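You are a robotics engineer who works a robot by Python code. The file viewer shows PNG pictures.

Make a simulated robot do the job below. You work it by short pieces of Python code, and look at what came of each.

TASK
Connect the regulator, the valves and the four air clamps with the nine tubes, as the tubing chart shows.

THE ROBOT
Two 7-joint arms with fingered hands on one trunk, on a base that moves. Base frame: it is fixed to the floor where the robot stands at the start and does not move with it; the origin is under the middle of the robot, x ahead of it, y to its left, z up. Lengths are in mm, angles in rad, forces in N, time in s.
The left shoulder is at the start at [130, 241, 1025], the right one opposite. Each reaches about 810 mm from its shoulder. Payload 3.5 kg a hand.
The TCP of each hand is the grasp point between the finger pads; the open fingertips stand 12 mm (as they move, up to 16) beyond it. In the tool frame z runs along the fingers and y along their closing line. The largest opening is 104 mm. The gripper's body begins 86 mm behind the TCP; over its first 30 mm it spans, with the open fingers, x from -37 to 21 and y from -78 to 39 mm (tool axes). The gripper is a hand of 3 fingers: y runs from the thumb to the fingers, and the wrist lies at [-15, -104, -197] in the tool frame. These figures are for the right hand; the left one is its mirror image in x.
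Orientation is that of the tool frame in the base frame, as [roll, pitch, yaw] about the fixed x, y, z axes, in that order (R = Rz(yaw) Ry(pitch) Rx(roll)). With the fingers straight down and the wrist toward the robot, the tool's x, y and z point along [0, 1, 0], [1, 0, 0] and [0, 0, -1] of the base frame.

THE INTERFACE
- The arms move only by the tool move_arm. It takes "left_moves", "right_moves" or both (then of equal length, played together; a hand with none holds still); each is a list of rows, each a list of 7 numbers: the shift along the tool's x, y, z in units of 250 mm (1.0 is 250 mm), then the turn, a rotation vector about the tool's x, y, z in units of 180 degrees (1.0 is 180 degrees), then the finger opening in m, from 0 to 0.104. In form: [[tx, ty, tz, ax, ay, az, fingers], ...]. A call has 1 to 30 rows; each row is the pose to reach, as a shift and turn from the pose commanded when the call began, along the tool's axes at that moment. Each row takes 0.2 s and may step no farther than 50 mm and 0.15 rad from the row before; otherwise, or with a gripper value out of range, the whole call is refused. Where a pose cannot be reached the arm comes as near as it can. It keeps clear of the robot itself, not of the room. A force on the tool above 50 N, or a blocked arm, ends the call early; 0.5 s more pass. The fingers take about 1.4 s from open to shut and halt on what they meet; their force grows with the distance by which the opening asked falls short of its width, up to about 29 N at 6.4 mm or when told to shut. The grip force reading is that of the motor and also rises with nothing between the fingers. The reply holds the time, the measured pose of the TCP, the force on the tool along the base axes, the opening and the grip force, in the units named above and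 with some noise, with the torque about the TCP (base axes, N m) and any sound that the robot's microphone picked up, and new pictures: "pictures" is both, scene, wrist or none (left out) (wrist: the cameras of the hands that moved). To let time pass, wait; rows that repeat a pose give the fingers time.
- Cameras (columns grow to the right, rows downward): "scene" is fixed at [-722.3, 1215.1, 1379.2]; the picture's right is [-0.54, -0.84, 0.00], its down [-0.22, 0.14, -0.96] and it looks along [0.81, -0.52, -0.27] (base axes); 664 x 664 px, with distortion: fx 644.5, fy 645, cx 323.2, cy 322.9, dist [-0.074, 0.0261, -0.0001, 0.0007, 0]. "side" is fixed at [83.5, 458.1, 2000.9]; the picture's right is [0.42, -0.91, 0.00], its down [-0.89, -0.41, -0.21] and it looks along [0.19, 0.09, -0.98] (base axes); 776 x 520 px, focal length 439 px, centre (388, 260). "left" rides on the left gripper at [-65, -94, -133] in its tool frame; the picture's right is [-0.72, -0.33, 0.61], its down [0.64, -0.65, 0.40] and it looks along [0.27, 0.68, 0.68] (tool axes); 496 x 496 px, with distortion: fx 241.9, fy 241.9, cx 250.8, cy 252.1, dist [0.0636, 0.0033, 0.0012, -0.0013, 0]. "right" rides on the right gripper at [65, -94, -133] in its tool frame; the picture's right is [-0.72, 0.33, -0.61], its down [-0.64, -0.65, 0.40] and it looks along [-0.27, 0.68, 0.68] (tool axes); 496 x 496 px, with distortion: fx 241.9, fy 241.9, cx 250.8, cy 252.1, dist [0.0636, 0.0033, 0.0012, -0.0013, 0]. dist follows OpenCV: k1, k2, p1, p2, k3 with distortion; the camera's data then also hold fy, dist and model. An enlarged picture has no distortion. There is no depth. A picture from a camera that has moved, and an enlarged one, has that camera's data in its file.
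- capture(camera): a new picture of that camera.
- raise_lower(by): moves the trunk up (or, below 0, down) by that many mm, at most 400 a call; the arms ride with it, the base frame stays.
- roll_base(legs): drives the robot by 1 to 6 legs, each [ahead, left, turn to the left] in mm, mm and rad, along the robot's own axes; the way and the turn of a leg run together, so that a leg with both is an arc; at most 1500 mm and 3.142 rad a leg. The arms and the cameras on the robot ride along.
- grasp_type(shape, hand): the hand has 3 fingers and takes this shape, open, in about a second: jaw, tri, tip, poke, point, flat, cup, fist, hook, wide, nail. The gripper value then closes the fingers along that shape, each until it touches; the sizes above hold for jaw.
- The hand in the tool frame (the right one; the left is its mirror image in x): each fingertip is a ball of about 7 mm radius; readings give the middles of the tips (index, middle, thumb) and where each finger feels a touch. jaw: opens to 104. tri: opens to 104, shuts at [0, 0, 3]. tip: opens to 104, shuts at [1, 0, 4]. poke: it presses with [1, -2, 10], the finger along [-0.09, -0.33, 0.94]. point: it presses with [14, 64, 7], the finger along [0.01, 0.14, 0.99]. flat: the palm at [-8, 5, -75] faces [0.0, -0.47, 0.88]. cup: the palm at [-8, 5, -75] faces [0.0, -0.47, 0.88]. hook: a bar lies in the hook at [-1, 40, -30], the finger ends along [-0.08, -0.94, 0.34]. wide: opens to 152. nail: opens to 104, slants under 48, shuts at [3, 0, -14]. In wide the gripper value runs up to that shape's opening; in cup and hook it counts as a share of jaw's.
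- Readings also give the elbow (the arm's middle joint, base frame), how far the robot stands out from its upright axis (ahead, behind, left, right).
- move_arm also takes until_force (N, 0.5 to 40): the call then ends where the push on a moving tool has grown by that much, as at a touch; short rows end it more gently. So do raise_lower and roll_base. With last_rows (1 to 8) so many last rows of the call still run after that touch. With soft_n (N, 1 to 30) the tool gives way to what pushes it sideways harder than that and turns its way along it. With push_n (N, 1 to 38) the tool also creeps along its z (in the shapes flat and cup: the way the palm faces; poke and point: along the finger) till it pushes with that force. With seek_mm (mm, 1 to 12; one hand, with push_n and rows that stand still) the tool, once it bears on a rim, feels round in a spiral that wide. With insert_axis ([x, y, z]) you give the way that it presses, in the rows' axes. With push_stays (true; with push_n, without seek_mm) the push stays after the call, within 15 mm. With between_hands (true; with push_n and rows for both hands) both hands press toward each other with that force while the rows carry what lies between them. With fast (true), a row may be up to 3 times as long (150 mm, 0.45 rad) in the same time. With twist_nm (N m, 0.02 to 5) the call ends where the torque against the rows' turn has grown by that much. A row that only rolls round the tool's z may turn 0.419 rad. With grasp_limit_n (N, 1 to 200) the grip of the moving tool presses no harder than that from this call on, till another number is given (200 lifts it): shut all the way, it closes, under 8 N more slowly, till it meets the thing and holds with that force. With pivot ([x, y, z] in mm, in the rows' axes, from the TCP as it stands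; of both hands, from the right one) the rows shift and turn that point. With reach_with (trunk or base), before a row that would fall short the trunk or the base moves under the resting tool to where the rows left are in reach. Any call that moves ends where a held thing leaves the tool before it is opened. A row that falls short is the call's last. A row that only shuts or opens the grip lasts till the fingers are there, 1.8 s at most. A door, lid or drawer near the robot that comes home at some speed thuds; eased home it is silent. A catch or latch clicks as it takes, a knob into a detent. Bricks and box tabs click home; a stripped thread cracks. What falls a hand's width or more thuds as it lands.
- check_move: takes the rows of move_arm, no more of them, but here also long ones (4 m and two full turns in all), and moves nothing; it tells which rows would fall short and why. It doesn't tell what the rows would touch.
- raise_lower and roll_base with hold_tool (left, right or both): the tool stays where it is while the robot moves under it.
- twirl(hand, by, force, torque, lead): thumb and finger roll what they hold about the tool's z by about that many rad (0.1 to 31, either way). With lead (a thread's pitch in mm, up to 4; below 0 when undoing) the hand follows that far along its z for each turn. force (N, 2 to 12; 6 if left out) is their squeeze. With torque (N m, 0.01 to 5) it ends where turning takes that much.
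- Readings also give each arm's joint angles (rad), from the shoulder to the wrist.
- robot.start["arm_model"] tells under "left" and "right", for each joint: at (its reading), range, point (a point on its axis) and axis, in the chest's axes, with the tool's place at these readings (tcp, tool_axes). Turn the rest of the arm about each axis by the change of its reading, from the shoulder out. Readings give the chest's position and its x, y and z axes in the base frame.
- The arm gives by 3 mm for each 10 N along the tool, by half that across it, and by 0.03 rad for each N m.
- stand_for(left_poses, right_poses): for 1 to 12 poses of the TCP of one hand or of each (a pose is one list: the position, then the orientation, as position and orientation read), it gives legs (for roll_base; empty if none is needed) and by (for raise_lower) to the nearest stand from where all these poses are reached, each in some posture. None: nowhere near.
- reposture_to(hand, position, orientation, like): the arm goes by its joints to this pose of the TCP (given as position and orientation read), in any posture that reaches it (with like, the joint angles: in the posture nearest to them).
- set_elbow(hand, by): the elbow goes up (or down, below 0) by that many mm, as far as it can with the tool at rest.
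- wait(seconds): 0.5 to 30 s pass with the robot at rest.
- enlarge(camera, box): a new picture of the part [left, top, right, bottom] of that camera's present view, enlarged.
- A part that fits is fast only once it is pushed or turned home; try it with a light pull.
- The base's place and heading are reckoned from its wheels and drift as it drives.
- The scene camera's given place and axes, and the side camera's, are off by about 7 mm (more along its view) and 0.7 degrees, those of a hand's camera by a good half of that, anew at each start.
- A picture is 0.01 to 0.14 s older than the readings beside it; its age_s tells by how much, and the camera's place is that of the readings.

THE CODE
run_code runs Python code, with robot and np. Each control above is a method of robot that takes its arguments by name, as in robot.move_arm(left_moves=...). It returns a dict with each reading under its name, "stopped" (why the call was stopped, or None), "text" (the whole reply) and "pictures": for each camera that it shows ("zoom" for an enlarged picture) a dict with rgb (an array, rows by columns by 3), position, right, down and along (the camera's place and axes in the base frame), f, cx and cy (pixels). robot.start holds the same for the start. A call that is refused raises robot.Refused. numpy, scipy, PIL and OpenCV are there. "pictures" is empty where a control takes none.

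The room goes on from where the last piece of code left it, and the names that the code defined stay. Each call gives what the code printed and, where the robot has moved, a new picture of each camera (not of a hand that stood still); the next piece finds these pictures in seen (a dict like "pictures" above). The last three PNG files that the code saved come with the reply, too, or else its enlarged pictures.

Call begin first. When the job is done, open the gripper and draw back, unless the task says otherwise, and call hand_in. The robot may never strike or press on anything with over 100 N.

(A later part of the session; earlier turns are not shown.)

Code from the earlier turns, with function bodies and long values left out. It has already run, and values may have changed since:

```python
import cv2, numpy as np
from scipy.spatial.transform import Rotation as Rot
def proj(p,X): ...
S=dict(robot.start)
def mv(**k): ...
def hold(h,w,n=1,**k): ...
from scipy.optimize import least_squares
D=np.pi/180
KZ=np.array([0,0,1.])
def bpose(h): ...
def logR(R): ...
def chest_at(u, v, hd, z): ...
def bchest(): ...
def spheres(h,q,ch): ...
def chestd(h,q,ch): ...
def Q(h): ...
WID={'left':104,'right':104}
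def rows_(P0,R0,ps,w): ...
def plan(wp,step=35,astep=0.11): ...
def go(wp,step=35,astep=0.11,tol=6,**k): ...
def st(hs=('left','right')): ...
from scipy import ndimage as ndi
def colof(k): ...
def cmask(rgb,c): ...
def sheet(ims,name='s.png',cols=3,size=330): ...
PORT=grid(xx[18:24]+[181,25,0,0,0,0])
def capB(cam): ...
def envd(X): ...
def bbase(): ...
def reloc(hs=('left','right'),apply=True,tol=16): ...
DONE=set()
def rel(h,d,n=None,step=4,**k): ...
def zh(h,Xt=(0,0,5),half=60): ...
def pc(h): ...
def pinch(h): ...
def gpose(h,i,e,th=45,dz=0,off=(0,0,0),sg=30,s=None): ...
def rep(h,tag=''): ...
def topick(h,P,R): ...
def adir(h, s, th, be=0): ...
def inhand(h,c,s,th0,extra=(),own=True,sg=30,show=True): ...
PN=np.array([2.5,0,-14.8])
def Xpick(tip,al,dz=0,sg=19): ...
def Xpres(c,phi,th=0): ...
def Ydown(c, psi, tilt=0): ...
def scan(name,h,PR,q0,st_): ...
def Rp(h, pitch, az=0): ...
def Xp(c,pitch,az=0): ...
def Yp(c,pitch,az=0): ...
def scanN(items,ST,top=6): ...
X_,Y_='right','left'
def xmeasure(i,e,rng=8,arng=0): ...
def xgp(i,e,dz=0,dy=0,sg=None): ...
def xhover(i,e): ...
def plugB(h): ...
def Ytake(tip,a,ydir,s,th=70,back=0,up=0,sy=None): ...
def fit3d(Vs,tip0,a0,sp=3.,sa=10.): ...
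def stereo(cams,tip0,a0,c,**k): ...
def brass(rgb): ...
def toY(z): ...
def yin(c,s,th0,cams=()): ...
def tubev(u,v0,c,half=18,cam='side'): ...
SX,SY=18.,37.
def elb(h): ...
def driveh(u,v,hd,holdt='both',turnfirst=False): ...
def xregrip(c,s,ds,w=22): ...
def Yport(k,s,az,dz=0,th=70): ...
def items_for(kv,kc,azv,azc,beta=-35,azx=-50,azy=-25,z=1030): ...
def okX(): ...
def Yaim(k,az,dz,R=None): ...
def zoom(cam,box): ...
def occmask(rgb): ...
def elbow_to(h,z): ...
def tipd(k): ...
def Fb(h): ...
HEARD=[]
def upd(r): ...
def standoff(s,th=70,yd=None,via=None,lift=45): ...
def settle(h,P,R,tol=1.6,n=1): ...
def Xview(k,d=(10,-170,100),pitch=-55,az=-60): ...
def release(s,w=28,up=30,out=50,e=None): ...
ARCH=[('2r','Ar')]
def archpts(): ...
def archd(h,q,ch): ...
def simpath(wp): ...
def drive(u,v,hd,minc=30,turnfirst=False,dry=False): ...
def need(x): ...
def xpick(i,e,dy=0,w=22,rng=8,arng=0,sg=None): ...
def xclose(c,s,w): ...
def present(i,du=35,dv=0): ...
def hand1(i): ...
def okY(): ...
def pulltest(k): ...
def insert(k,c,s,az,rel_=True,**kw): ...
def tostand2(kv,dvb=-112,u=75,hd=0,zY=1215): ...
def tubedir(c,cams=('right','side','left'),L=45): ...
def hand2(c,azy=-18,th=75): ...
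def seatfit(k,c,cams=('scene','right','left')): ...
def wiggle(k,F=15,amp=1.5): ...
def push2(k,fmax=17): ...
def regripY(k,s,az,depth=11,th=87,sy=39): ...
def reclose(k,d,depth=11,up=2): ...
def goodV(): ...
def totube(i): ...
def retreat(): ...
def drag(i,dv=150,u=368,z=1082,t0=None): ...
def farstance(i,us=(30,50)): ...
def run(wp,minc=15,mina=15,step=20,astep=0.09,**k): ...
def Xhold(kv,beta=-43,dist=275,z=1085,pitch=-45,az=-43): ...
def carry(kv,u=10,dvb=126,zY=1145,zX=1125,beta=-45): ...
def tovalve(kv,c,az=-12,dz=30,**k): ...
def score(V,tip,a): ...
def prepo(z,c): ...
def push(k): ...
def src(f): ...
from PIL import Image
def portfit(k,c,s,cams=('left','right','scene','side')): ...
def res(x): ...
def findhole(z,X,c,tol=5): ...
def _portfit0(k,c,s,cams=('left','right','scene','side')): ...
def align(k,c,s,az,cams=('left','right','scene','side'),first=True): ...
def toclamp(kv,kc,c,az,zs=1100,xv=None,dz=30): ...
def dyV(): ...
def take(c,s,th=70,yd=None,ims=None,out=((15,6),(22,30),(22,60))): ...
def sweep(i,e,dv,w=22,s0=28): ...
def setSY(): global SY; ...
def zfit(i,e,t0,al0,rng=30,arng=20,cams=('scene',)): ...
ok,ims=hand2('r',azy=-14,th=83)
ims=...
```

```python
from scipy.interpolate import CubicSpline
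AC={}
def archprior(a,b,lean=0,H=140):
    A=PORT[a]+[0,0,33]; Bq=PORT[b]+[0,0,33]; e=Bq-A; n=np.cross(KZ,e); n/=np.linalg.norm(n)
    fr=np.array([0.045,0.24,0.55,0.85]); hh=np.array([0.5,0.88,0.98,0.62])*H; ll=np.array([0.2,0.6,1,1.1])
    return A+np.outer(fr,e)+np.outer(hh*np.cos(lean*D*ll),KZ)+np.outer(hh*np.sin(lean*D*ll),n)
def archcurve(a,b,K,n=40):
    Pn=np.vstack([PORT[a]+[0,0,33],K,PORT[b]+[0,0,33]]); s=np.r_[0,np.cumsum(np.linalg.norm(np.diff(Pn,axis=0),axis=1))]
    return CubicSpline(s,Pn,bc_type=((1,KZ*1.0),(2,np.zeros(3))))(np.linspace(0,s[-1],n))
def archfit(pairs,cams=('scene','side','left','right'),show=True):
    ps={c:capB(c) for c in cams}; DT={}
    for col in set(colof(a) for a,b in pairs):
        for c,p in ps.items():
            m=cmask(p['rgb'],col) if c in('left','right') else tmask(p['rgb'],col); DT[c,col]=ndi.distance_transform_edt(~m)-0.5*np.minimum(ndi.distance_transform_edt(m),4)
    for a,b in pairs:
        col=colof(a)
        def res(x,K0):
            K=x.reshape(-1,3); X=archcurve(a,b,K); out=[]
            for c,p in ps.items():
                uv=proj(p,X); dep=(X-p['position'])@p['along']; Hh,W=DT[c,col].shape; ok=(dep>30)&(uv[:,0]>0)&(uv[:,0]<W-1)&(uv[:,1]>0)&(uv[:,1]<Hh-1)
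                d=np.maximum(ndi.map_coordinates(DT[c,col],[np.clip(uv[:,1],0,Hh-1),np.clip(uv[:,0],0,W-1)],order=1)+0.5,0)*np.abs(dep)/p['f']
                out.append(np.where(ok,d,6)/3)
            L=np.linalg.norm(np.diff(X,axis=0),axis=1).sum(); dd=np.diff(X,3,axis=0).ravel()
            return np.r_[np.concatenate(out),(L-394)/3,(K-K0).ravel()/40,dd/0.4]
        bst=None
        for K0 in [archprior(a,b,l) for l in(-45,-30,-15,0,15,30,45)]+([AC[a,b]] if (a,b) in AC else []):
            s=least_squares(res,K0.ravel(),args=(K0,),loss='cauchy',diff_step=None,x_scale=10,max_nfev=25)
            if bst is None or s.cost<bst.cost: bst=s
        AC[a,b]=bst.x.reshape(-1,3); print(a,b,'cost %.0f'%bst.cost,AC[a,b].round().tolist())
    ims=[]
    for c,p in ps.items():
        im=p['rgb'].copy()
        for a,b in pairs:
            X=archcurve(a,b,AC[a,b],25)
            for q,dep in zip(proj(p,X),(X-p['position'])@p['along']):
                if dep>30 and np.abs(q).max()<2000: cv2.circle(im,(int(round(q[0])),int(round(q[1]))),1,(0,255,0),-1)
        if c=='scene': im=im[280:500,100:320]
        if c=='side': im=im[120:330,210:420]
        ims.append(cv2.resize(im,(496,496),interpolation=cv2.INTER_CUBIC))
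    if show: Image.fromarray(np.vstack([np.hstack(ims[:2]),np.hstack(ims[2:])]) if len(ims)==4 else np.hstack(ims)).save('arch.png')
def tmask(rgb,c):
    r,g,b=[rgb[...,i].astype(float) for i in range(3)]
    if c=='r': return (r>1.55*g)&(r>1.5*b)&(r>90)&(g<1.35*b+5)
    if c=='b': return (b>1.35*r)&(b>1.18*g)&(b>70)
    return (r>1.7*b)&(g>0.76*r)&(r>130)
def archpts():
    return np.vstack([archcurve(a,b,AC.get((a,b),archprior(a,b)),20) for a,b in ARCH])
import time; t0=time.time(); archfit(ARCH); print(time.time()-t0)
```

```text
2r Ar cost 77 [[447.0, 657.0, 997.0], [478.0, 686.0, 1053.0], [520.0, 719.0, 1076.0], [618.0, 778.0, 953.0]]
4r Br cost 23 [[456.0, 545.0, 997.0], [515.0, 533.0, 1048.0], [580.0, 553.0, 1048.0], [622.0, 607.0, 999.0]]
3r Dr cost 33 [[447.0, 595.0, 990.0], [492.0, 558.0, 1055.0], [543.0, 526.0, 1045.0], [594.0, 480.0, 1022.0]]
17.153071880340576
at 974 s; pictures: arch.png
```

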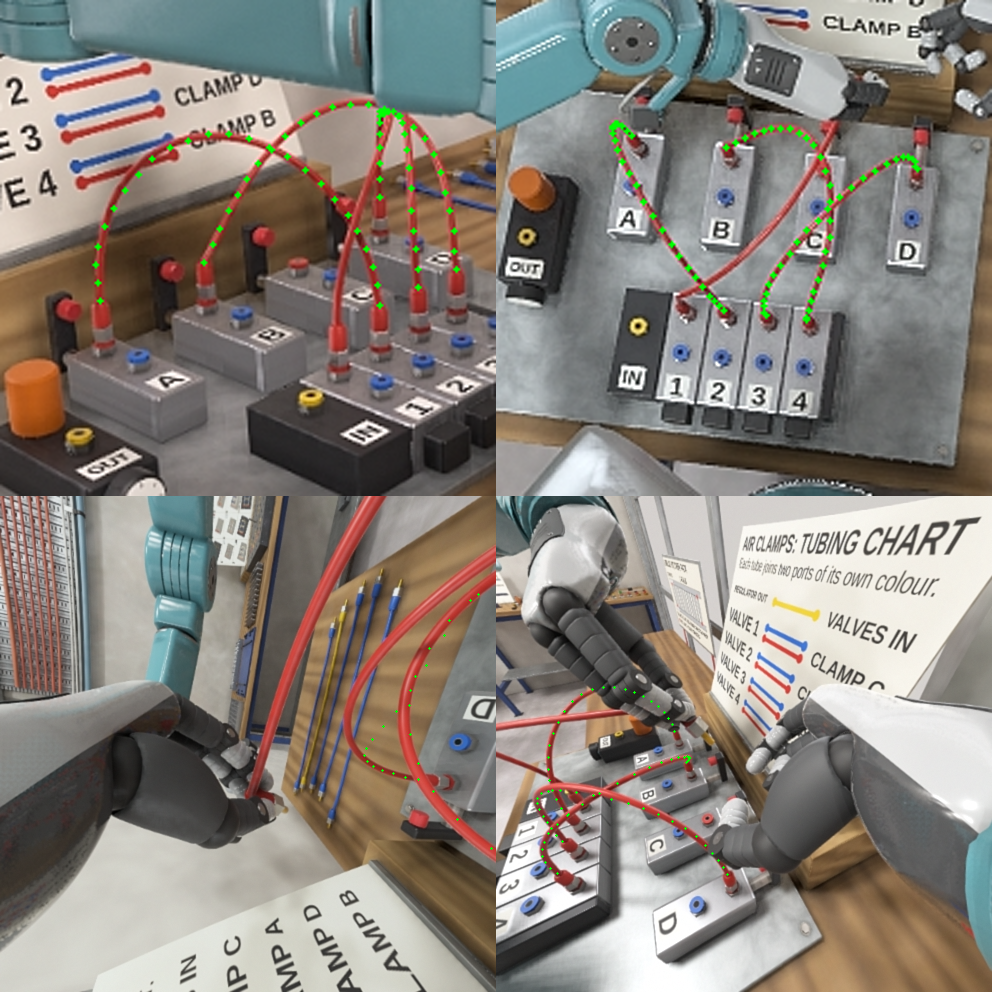

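```python
az=5
def wpC(az): 
    P,R=Yaim('Cr',az,30); return [(P+[20,-25,125],R),(P+[24,-22,30],R),(P,R)]
for az in(0,10,20):
    W=wpC(az); P,R=Yaim('Cr',az,-14); items=[('left',w,Q(Y_)) for w in W+[(P+[30,0,45],R)]]+[('left',bpose(Y_),Q(Y_))]
    print(az); o=scanN(items,[(u,v,hd,1225) for u in(75,) for v in(480,520,579) for hd in(0,-8,-15)],3)
print(bbase(),S['stands out'] if 'stands out' in S else [k for k in S])
```

```text
0
 70 (75, 579, -15, 1225) [m0.75 c136 d141] [m0.90 c96 d144] [m0.96 c107 d156] [m0.92 c79 d148] [m0.70 c202 d169]
 70 (75, 579, -8, 1225) [m0.70 c136 d112] [m0.76 c96 d116] [m0.88 c107 d131] [m0.80 c79 d121] [m0.85 c202 d147]
 67 (75, 520, -8, 1225) [m0.67 c136 d133] [m0.81 c96 d136] [m0.89 c107 d149] [m0.82 c79 d139] [m0.78 c202 d165]
    [ 1.74  0.58 -1.42  1.31  1.99 -1.25 -0.58] [ 1.58  0.6  -1.46  1.32  1.93 -1.11 -0.67] [ 1.53  0.7  -1.51  1.48  1.9  -1.02 -0.64] [ 1.52  0.64 -1.46  1.3   1.93 -1.09 -0.75] [ 1.66  0.83 -1.37  1.81  1.84 -0.75 -0.98]
10
 70 (75, 480, -8, 1225) [m0.77 c149 d152] [m0.92 c108 d154] [m0.95 c119 d166] [m0.93 c92 d157] [m0.76 c202 d175]
 70 (75, 520, -8, 1225) [m0.80 c149 d140] [m0.95 c108 d143] [m0.99 c119 d155] [m0.96 c92 d147] [m0.78 c202 d165]
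 70 (75, 579, -15, 1225) [m0.87 c149 d147] [m1.01 c108 d150] [m0.93 c119 d161] [m1.01 c92 d155] [m0.70 c202 d169]
    [ 1.75  0.67 -1.43  1.38  1.99 -1.24 -0.55] [ 1.58  0.69 -1.47  1.38  1.93 -1.09 -0.65] [ 1.53  0.79 -1.51  1.52  1.91 -1.01 -0.65] [ 1.51  0.71 -1.46  1.34  1.93 -1.08 -0.74] [ 1.55  0.88 -1.22  1.75  2.01 -0.91 -1.26]
20
 70 (75, 480, 0, 1225) [m0.84 c161 d128] [m0.89 c121 d131] [m1.00 c131 d144] [m0.91 c104 d134] [m0.88 c202 d149]
 70 (75, 480, -8, 1225) [m0.88 c161 d157] [m1.01 c121 d160] [m0.89 c131 d171] [m1.00 c104 d163] [m0.76 c202 d175]
 70 (75, 520, -8, 1225) [m0.91 c161 d146] [m0.99 c121 d149] [m0.91 c131 d160] [m1.00 c104 d153] [m0.78 c202 d165]
    [ 1.77  0.48 -1.46  1.28  1.93 -1.17 -0.42] [ 1.6   0.49 -1.51  1.29  1.87 -1.02 -0.5 ] [ 1.56  0.6  -1.55  1.44  1.84 -0.94 -0.48] [ 1.54  0.51 -1.5   1.25  1.87 -1.01 -0.59] [ 1.54  0.63 -1.19  1.58  1.99 -0.99 -1.32]
(np.float64(75.36022862543123), np.float64(576.4457671856378), np.float64(-0.010792419029534416)) [650.0, 240.0, 399.0, 441.0]
at 974 s; pictures: none, as the robot has not moved
```

```python
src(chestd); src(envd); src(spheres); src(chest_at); print(bchest())
```

```text
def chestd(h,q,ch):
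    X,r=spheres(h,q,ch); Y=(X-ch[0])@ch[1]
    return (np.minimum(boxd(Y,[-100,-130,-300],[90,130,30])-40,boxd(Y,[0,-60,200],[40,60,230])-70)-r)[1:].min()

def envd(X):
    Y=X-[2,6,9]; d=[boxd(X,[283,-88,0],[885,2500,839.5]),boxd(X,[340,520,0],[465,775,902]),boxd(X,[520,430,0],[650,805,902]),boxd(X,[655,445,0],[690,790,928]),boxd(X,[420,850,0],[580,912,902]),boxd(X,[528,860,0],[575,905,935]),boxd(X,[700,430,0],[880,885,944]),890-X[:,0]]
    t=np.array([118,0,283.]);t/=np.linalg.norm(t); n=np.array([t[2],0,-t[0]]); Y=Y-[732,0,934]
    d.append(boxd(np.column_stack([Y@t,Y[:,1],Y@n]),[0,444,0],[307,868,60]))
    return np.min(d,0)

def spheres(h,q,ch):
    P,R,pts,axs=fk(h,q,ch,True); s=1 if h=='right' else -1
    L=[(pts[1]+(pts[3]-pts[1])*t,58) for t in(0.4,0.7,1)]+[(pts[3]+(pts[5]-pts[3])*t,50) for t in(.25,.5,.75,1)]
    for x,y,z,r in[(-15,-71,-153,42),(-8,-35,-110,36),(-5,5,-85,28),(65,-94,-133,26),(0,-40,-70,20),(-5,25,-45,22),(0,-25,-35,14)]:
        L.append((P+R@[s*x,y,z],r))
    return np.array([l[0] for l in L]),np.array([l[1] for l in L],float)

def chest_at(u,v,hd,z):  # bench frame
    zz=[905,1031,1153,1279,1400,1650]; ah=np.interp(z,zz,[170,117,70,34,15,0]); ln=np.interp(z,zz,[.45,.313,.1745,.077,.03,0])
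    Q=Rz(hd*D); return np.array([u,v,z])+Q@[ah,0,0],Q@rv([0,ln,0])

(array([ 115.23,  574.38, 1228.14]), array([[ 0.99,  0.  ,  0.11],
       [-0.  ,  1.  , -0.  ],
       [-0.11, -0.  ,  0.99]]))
at 974 s; pictures: none, as the robot has not moved
```

```python
need(driveh(72,556,-7)); reloc(); need(okY())
az=8; W=wpC(az)
need(run({Y_:[W[0]],X_:[Xp([620,375,1085],-50,-55)]},mina=0,step=15)); elbow_to(Y_,1230); need(okY())
ok=run({Y_:[W[1]]},step=10,minc=5,until_force=4); elbow_to(Y_,1210); rep(Y_); st()
```

```text
base [ 72.7 550.9  -7.1] None
reloc {'left': 1, 'right': 7} [-0.98 -0.72 -0.21] yaw mrad -3.5 res med 0.37 max 1.44
  sim l m0.80 c131 ch120 e0 arch 143/85; r m0.53 c101 ch100 e0 arch 252/115; arms 82
 elbow left [ 453.  842. 1271.]
  sim l m0.73 c90 ch121 e0 arch 83/20; arms 112
 elbow left [ 456.  845. 1225.]
 t 983.8 pinch [642.5 544.4 999.1] F [0.0, 0.2, 0.1] w 5.0 g 14.0 [-9.3, 9.1, 4.0] [9.3, 8.6, 3.0] [-0.7, -9.7, 4.2] T [[-5.1, 5.6, 4.3], [5.5, 6.0, 5.8], [0.1, -3.5, 3.3]]
left [ 642.7  545.6 1003.2] F [0.0, 0.2, 0.1] w 5.0 g 14.0 q [ 1.7   0.42 -1.7   1.15  2.11 -0.99 -0.72] m0.75 c92
right [ 611.3  383.5 1073.6] F [0.2, -0.6, 0.5] w 26.2 g 0.1 q [ 1.47  0.56 -1.25  1.01  2.27 -1.23 -0.16] m0.60 c136
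at 984 s; pictures: scene, right, left, side, blank.png
```

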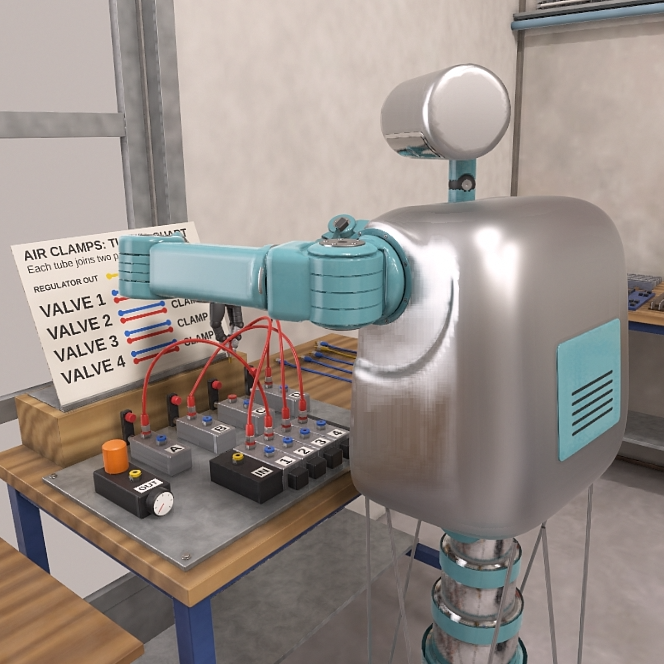

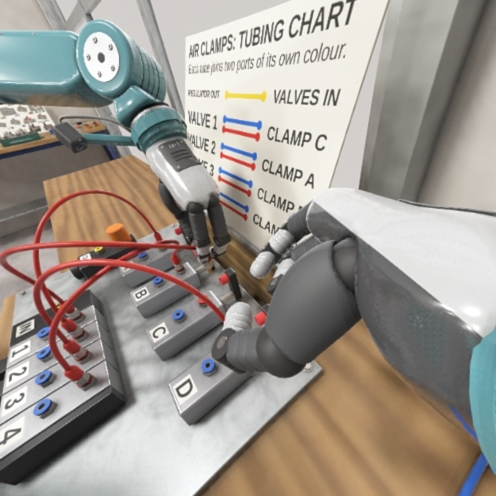

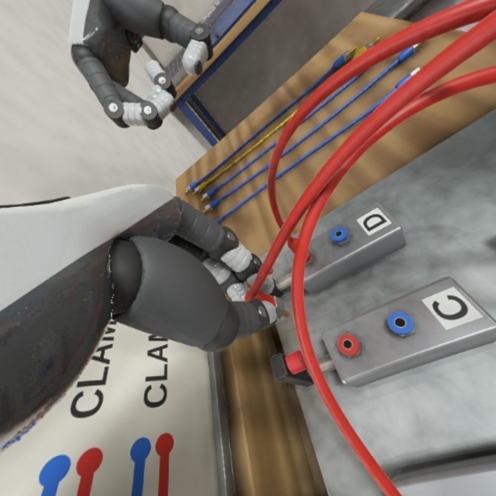

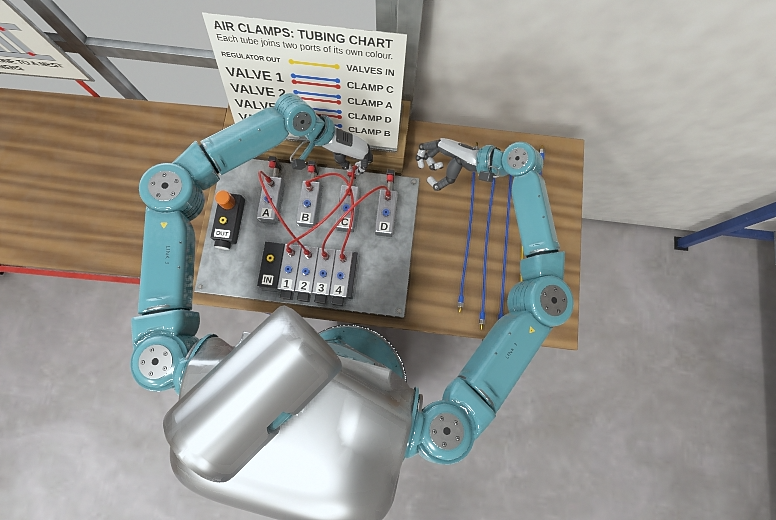

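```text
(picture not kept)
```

```python
a=zoom('side',[270,140,410,280])['rgb']; b=zoom('right',[0,170,260,430])['rgb']; c=zoom('scene',[180,280,330,430])['rgb']
Image.fromarray(np.hstack([cv2.resize(x,(520,520)) for x in(a,b,c)])).save('a.png')
```

```text
at 984 s; pictures: blank.png, a.png
```

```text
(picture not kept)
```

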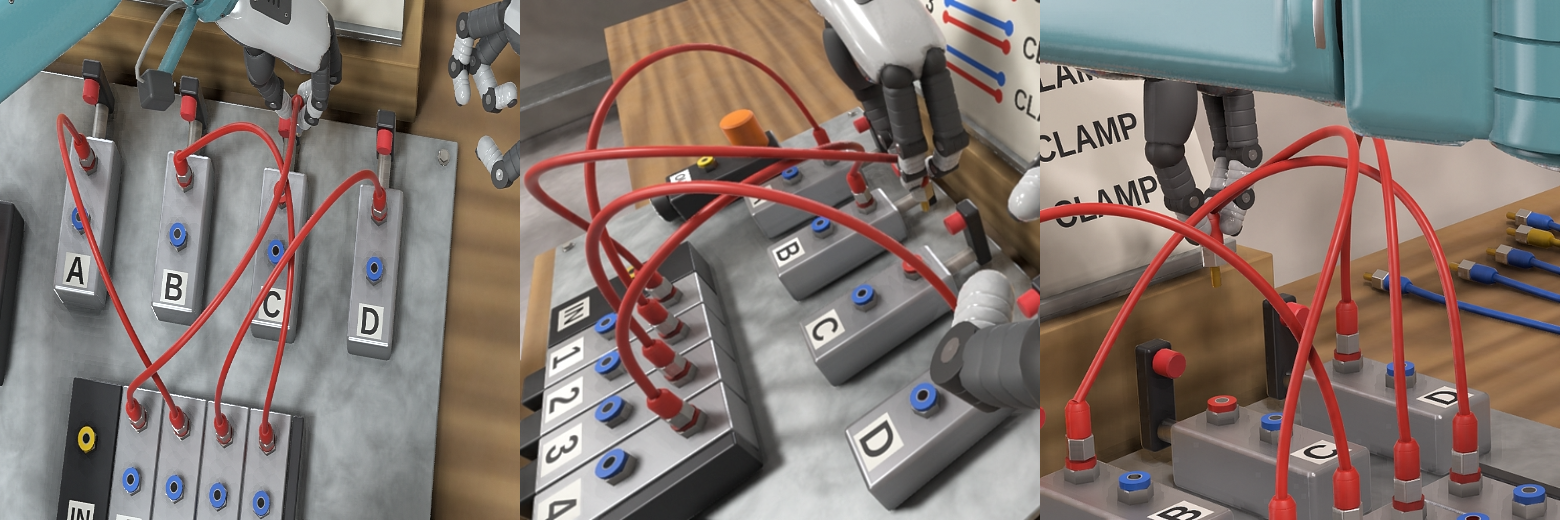

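```python
P,R=W[2]
ok=run({Y_:[(P+[14,-12,6],R),(P,R)]},step=6,minc=5,until_force=4); elbow_to(Y_,1210); rep(Y_); need(okY())
ims=portfit('Cr','r',-1); sheet(ims)
```

```text
sim l m0.79 c70 ch128 e0 arch 63/-11; arms 137
 elbow left [ 447.  876. 1213.]
 t 986.2 pinch [619.1 569.2 969.6] F [0.3, 0.5, -0.4] w 2.7 g 14.3 [-11.0, 7.5, 4.1] [8.2, 9.7, 4.2] [-0.8, -9.3, 2.7] T [[-5.9, 6.5, 3.5], [5.5, 5.5, 5.6], [-1.3, -4.0, 2.7]]
 portfit Cr tip-port [-1.9  3.5 29.7] tilt [-1.6  2.9] s 38.0 [1.4 1.7] [('left', (0.9900000095367432, 0.2, -1.7)), ('scene', (0.8500000238418579, 0.0, 0.1)), ('side', None)] [233, 356, 166]
at 987 s; pictures: scene, left, side, blank.png, s.png
```

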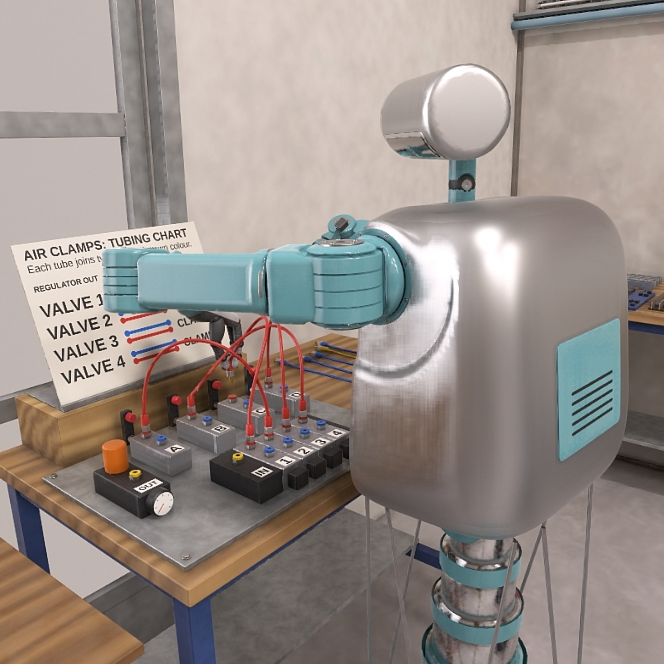

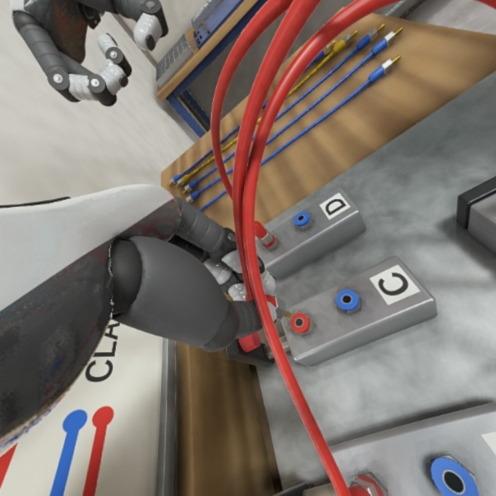

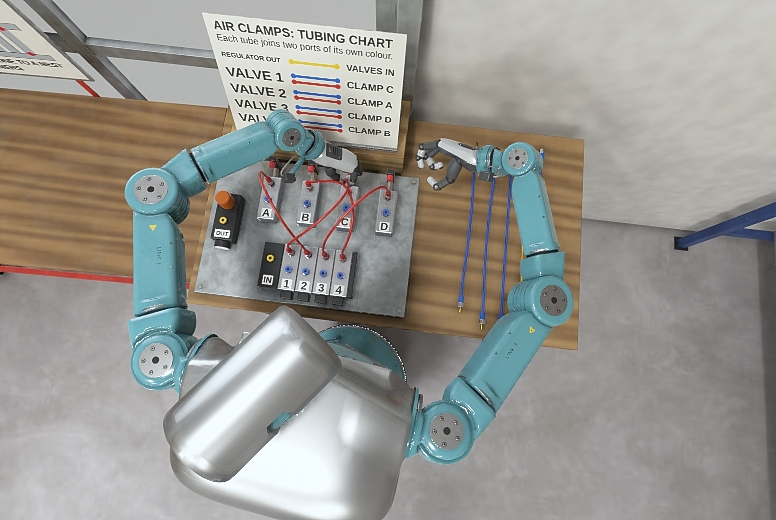

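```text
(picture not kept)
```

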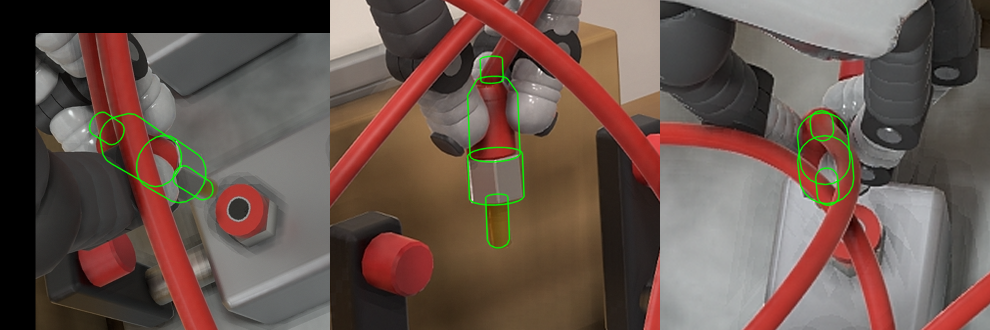

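```python
need(run({X_:[Xview('Cr',(5,-185,115))]},step=15))
ims=align('Cr','r',-1,az,cams=('left','right','scene')); sheet(ims); rep(Y_)
```

```text
sim r m0.61 c90 ch133 e0 arch 246/92; arms 135
 portfit Cr tip-port [-0.6  1.  14.9] tilt [-2.2  2.6] s 37.6 [1.3 2.3] [('left', (0.9800000190734863, -0.3, -1.5)), ('right', (0.949999988079071, -0.2, 0.4)), ('scene', (0.8600000143051147, -0.1, -0.0))] [172, 169, 336]
 portfit Cr tip-port [-0.8 -0.3 13.8] tilt [-2.8  3.1] s 37.9 [0.2 1.3] [('left', (0.9900000095367432, 0.6, -2.9)), ('right', (0.949999988079071, -0.2, 0.3)), ('scene', (0.8500000238418579, -0.0, -0.0))] [164, 194, 333]
 t 991.4 pinch [620.9 564.1 953.5] F [-0.1, 0.1, -0.3] w 2.7 g 14.0 [-11.0, 7.5, 4.1] [8.2, 9.7, 4.2] [-0.8, -9.3, 2.7] T [[-6.5, 6.1, 4.5], [5.1, 5.6, 6.2], [-1.0, -3.5, 2.2]]
at 991 s; pictures: scene, right, left, side, blank.png, s.png
```

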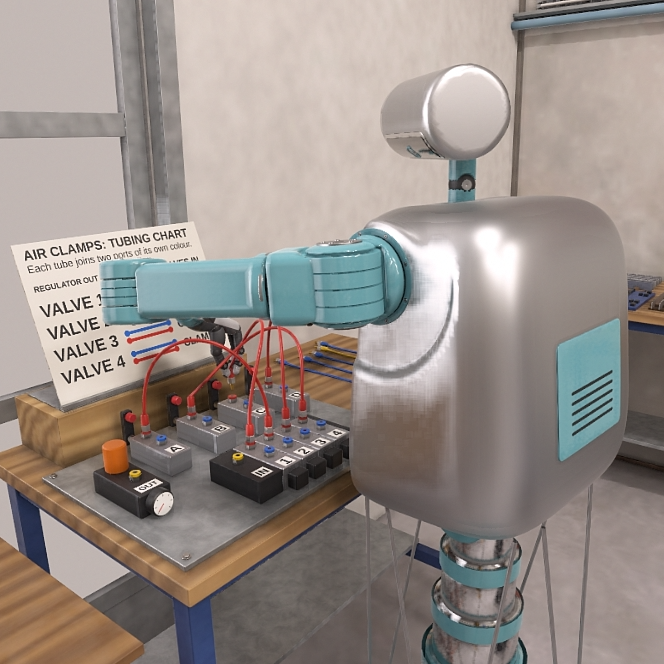

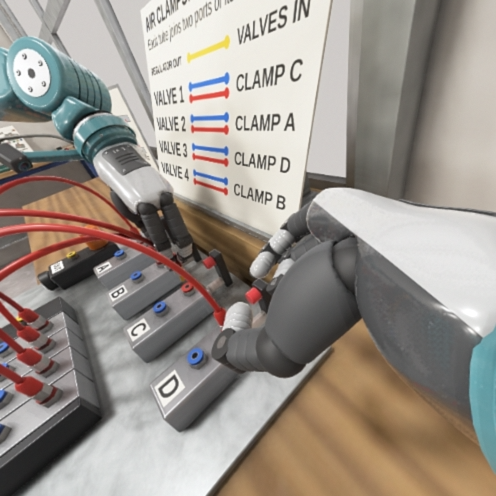

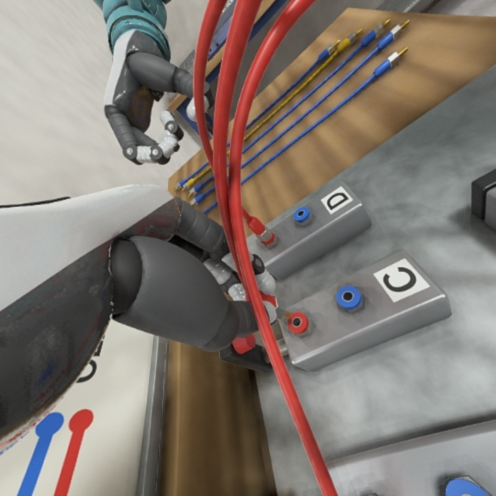

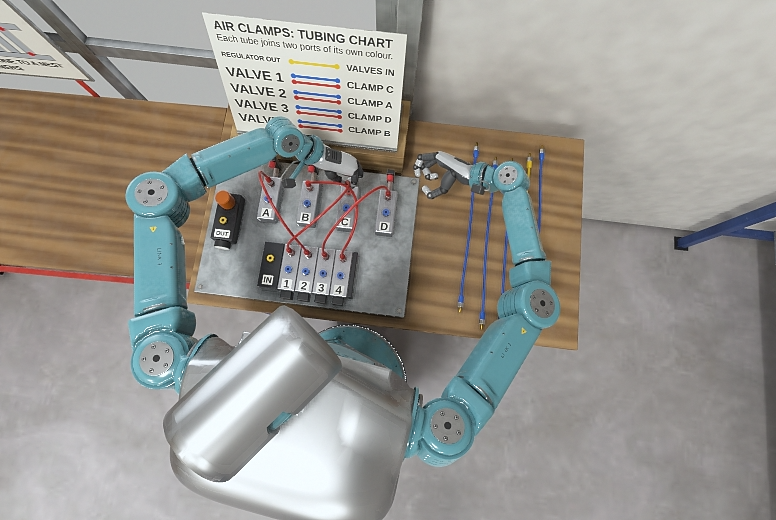

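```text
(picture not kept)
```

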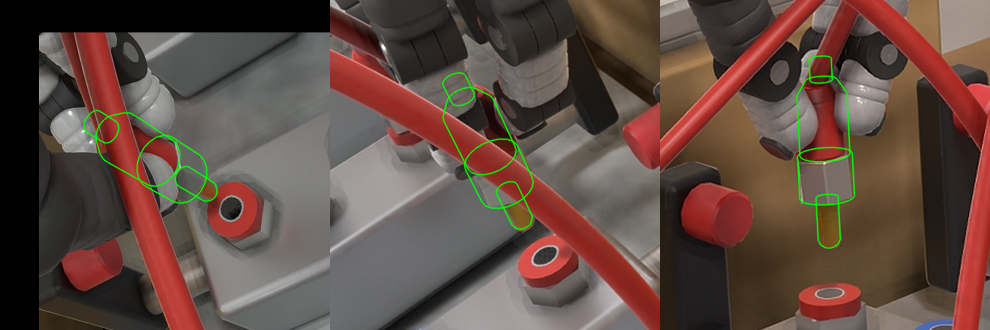

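```python
def pulltest(k):
    Fm=0
    for i in range(14):
        F=Fb(Y_)[2]; Fm=min(F,Fm)
        if F<-2.2 or tipd(k)[2]>-9: break
        rel(Y_,[0,0,2.5 if F>6 else 1.0],n=1)
    upd(robot.wait(seconds=0.5)); F=Fb(Y_)[2]; d=tipd(k)[2]; print(' pull %.1f N (peak %.1f), tip depth %.1f'%(F,Fm,d)); rel(Y_,[0,0,-2],n=1); return F<-1.5 and d<-10
ok=push('Cr') and pulltest('Cr'); print(ok); rep(Y_); sheet(seatfit('Cr','r',('scene','right')))
```

```text
entry touch [ 1.1  1.6 -3.5] [-1.1  0.7  0. ]
 push depth/N -4/5 -6/7 -7/8 -8/9 -9/13 -9/14 -9/16 -11/19 [-1.3  3.2 18.9] [-0.02, 0.01, -0.01]
False
 t 998.4 pinch [622.2 565.5 929.1] F [-2.2, 2.7, 18.9] w 3.5 g 13.4 [-11.0, 7.5, 4.1] [8.7, 7.6, 4.2] [-0.3, -9.2, 2.3] T [[-6.1, 6.8, 4.0], [5.0, 6.2, 4.9], [-2.0, -4.4, 2.7]]
at 998 s; pictures: scene, left, side, blank.png, s.png
```

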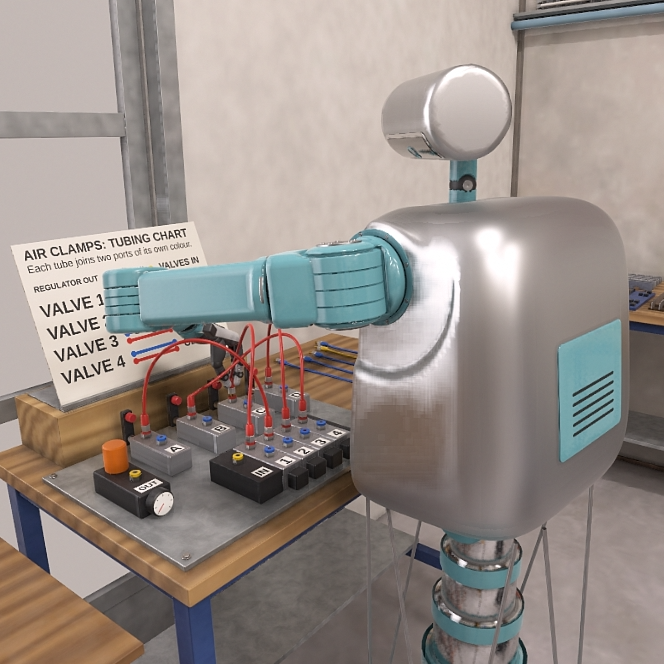

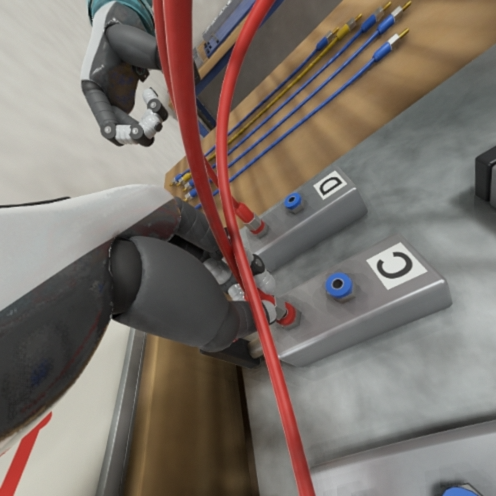

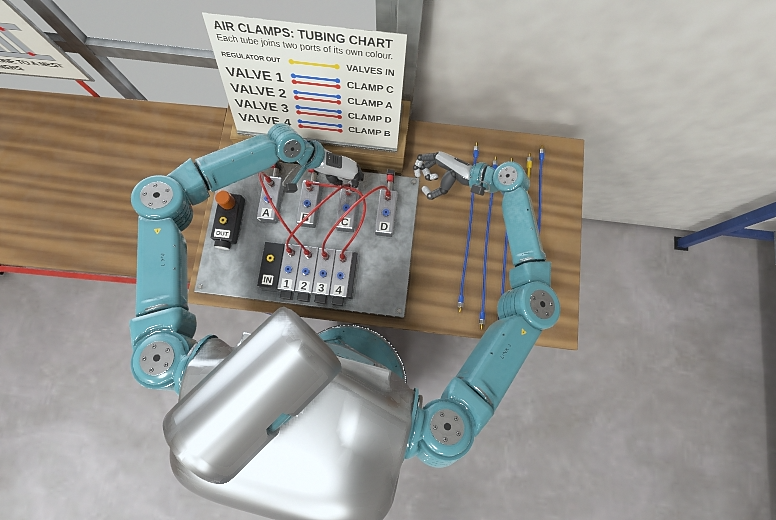

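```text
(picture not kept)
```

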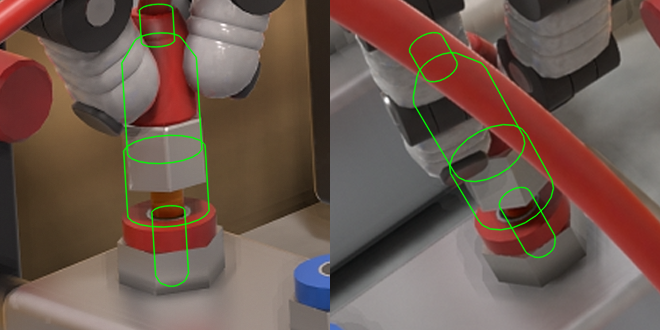

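```python
def relieve(k,n=6,Fz=18):
    n0=len(HEARD)
    for i in range(n):
        upd(robot.wait(seconds=0.5)); F=Fb(Y_); print('  ',tipd(k).round(1),F.round(1),S['left_ft_torque'],okY())
        if len(HEARD)>n0 or not okY(): break
        rel(Y_,[np.clip(F[0]*0.4,-1.2,1.2),np.clip(F[1]*0.4,-1.2,1.2),np.clip((F[2]-Fz)/2.5,-1.5,1)],n=1)
    return len(HEARD)>n0
ok=relieve('Cr',5); print(ok); rep(Y_); sheet(seatfit('Cr','r',('scene','right')))
```

```text
[  0.8   0.6 -11. ] [-1.6  1.7 18.9] [0.0, 0.05, 0.0] True
   [  0.6   0.1 -11.6] [-1.4  1.4 17.2] [0.0, 0.01, 0.01] True
   [ -0.8  -0.3 -11.1] [ 0.6  1.2 16.4] [-0.06, -0.07, -0.01] True
   [ -0.9   0.1 -11.4] [-0.7 -0.2 15.6] [-0.05, -0.03, -0.01] True
  HEARD snap
   [ -0.6   2.  -16. ] [ 1.1 -1.8 11.8] [-0.06, -0.1, 0.0] True
True
 t 1002.4 pinch [620.8 566.8 923.7] F [1.6, -1.4, 11.8] w 3.5 g 14.0 [-11.0, 7.5, 4.1] [9.4, 8.9, 4.1] [-0.3, -9.2, 2.3] T [[-6.9, 6.2, 4.1], [5.0, 6.6, 7.7], [-1.2, -3.7, 3.0]]
at 1002 s; pictures: scene, left, side, blank.png, s.png
```

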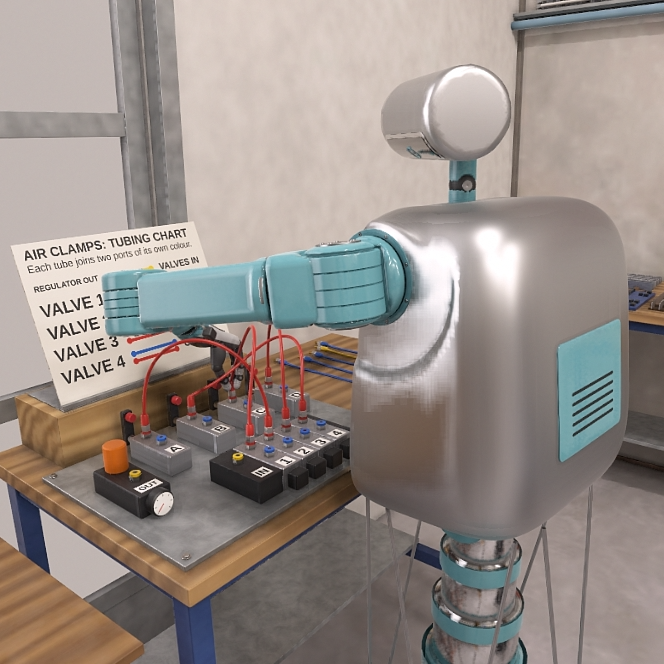

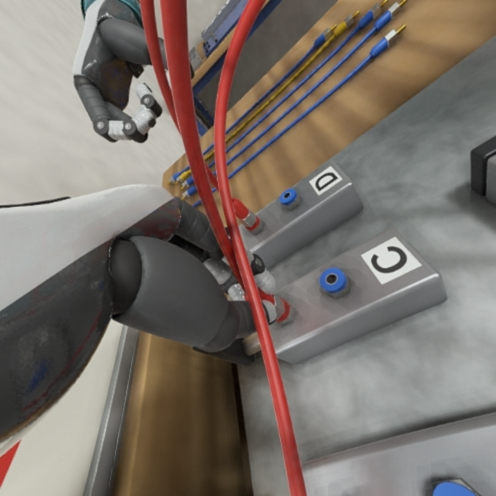

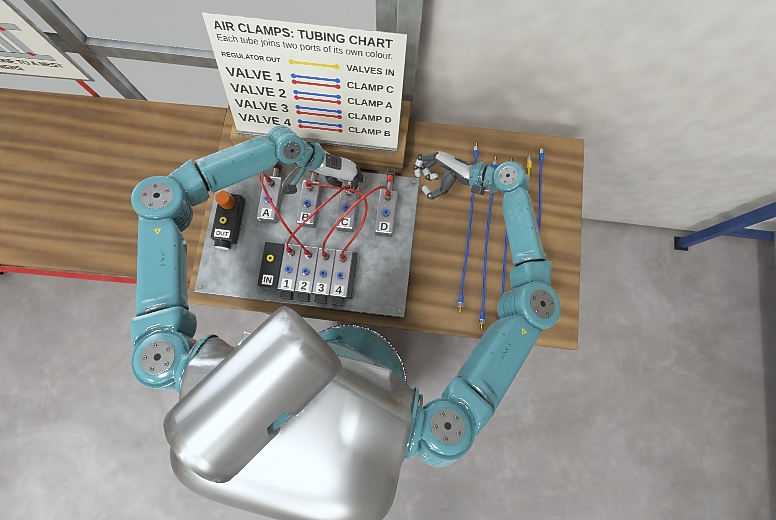

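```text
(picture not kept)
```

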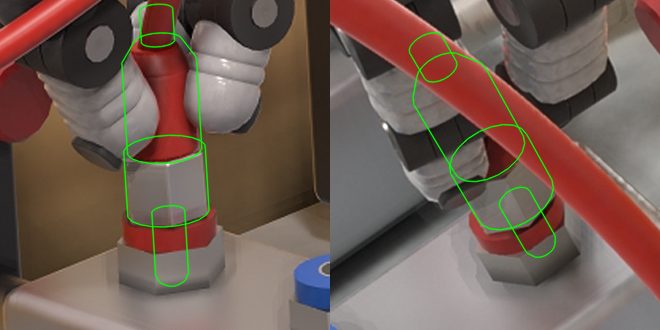

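```python
def push(k):
    d=tipd(k); rel(Y_,[-d[0],-d[1],4-d[2]],step=4)
    r=rel(Y_,[0,0,-10],step=1.5,until_force=4); d=tipd(k); print(' entry',r['stopped'] and 'touch',d.round(1),Fb(Y_).round(1))
    if d[2]>-2.2 or not okY(): print(' NOT IN'); return False
    return push2(k,16) or (okY() and relieve(k,7,18))
def release(s,w=28,up=30,out=50,e=None):
    WID[Y_]=w; hold(Y_,w,2); P,R=bpose(Y_)
    if e is None: e=-s*R[:,0]; e[2]=0; e/=np.linalg.norm(e)
    for o,dp in((out,0),(out*.7,4),(out*.5,8)):
        R2=Rot.from_rotvec(np.array([0,-dp*D,0])).as_matrix()@R
        wp={Y_:[(P+[0,0,14]+e*6,R),(P+[0,0,up]+e*min(30,o*.6),R),(P+[0,0,up+35]+e*o,R2)]}; res,ad=simpath(wp)
        if res[Y_][0]>0.35 or s>0: return go(wp,step=10,until_force=5)
    print('no release path'); return False
print(pulltest('Cr')); DONE.add('Cr'); ARCH.append(('1r','Cr')); need(release(-1,out=40)); ims=seatfit('Cr','r',('scene','right')); retreat(); sheet(ims); st()
```

```text
pull -2.0 N (peak -2.4), tip depth -14.8
True
  sim l m0.80 c50 ch131 e0 arch 47/1; arms 142
  sim l m0.80 c89 ch133 e0 arch 110/47; r m0.53 c117 ch135 e0 arch 262/106; arms 147
  sim l m0.41 c174 ch146 e0 arch 213/124; r m0.49 c186 ch140 e0 arch 343/173; arms 171
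SHORT left 7.997848107840149 0.0054803770596519264 
Traceback (most recent call last):
  File "code141", line 14, in <module>
    print(pulltest('Cr')); DONE.add('Cr'); ARCH.append(('1r','Cr')); need(release(-1,out=40)); ims=seatfit('Cr','r',('scene','right')); retreat(); sheet(ims); st()
                                                                                                                                        ~~~~~~~^^
  File "code87", line 4, in retreat
    need(run({Y_:[Yp([540,bbase()[1]+170,1180],-5,-10)],X_:[Xp([480,bbase()[1]-230,1140],0,0)]},step=35)); elbow_to(Y_,1230)
    ~~~~^^^^^^^^^^^^^^^^^^^^^^^^^^^^^^^^^^^^^^^^^^^^^^^^^^^^^^^^^^^^^^^^^^^^^^^^^^^^^^^^^^^^^^^^^^^^^^^^^
  File "code71", line 34, in need
    if not x: raise RuntimeError('step failed')
              ^^^^^^^^^^^^^^^^^^^^^^^^^^^^^^^^^
RuntimeError: step failed
at 1016 s; pictures: scene, right, left, side, blank.png
```

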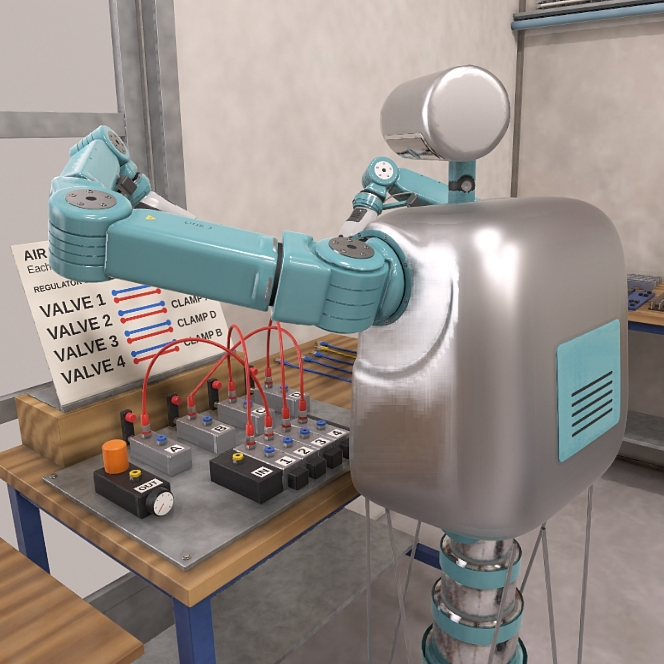

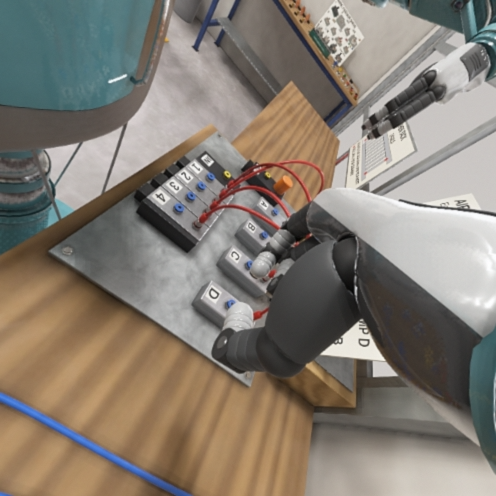

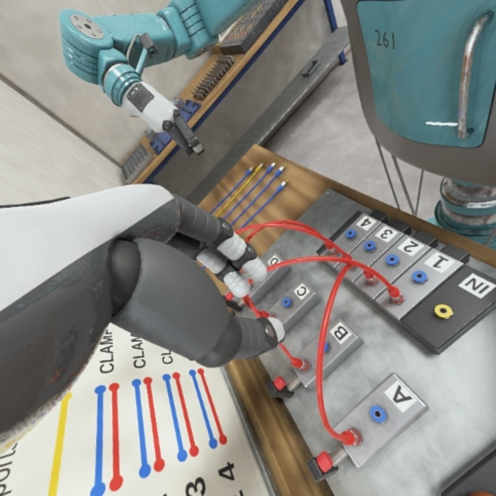

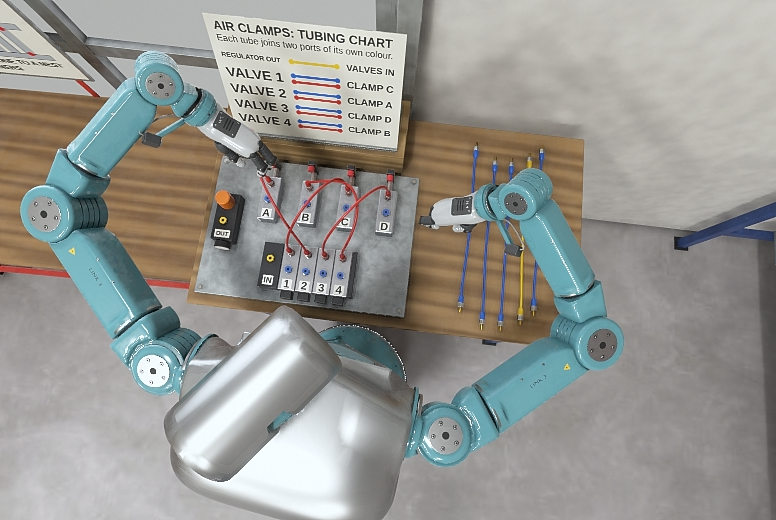

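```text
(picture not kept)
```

```python
def go(wp,step=35,astep=0.11,tol=6,**k):
    n,ps=plan(wp,step,astep); i=0
    while i<n:
        m=min(24,n-i)
        r=mv(**{h+'_moves':rows_(*bpose(h),ps[h][i:i+m],WID[h]) for h in wp},**k); i+=m
        if r['stopped']: print('STOPPED',r['stopped']); return False
        for h in wp:
            for tr in(0,1):
                P,R=bpose(h); e=np.linalg.norm(P-ps[h][i-1][0]); a=np.linalg.norm(logR(R.T@ps[h][i-1][1]))
                if tr==0 and (e>tol or a>0.05): upd(robot.wait(seconds=0.6))
                else: break
            if e>tol+3 or a>0.05: print('SHORT',h,e,a); return False
    return True
upd(robot.wait(seconds=0.6)); st(); sheet(ims+seatfit('1r','r',('scene','left'))); archfit(ARCH)
```

```text
left [ 547.7  725.1 1186.9] F [-0.2, -0.6, 0.5] w 26.4 g 0.0 q [ 2.02  0.91 -1.55  1.49  2.34 -1.56 -0.89] m0.45 c243
right [ 482.3  325.4 1126.5] F [-0.6, 0.0, 0.8] w 26.2 g 0.0 q [ 1.61  0.87 -1.15  1.72  2.05 -1.49 -0.77] m0.52 c259
2r Ar cost 39 [[448.0, 655.0, 995.0], [484.0, 687.0, 1054.0], [542.0, 728.0, 1076.0], [618.0, 776.0, 941.0]]
4r Br cost 42 [[451.0, 543.0, 998.0], [524.0, 521.0, 1051.0], [584.0, 554.0, 1029.0], [606.0, 603.0, 993.0]]
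3r Dr cost 79 [[449.0, 591.0, 1004.0], [485.0, 558.0, 1064.0], [566.0, 507.0, 1039.0], [618.0, 461.0, 938.0]]
1r Cr cost 33 [[447.0, 681.0, 1003.0], [484.0, 653.0, 1061.0], [546.0, 614.0, 1073.0], [598.0, 589.0, 1026.0]]
at 1017 s; pictures: scene, side, blank.png, s.png, arch.png
```

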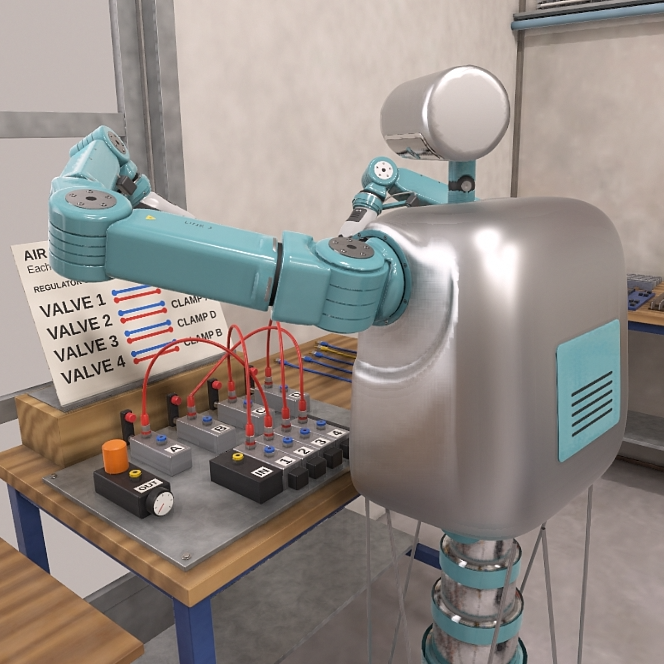

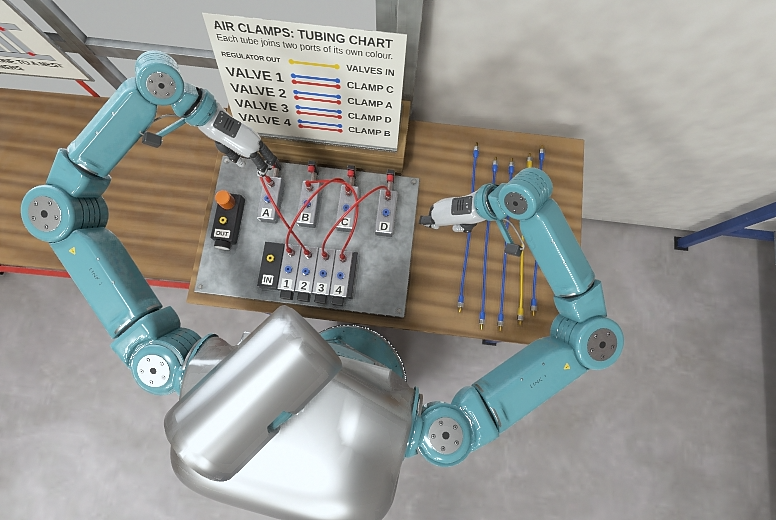

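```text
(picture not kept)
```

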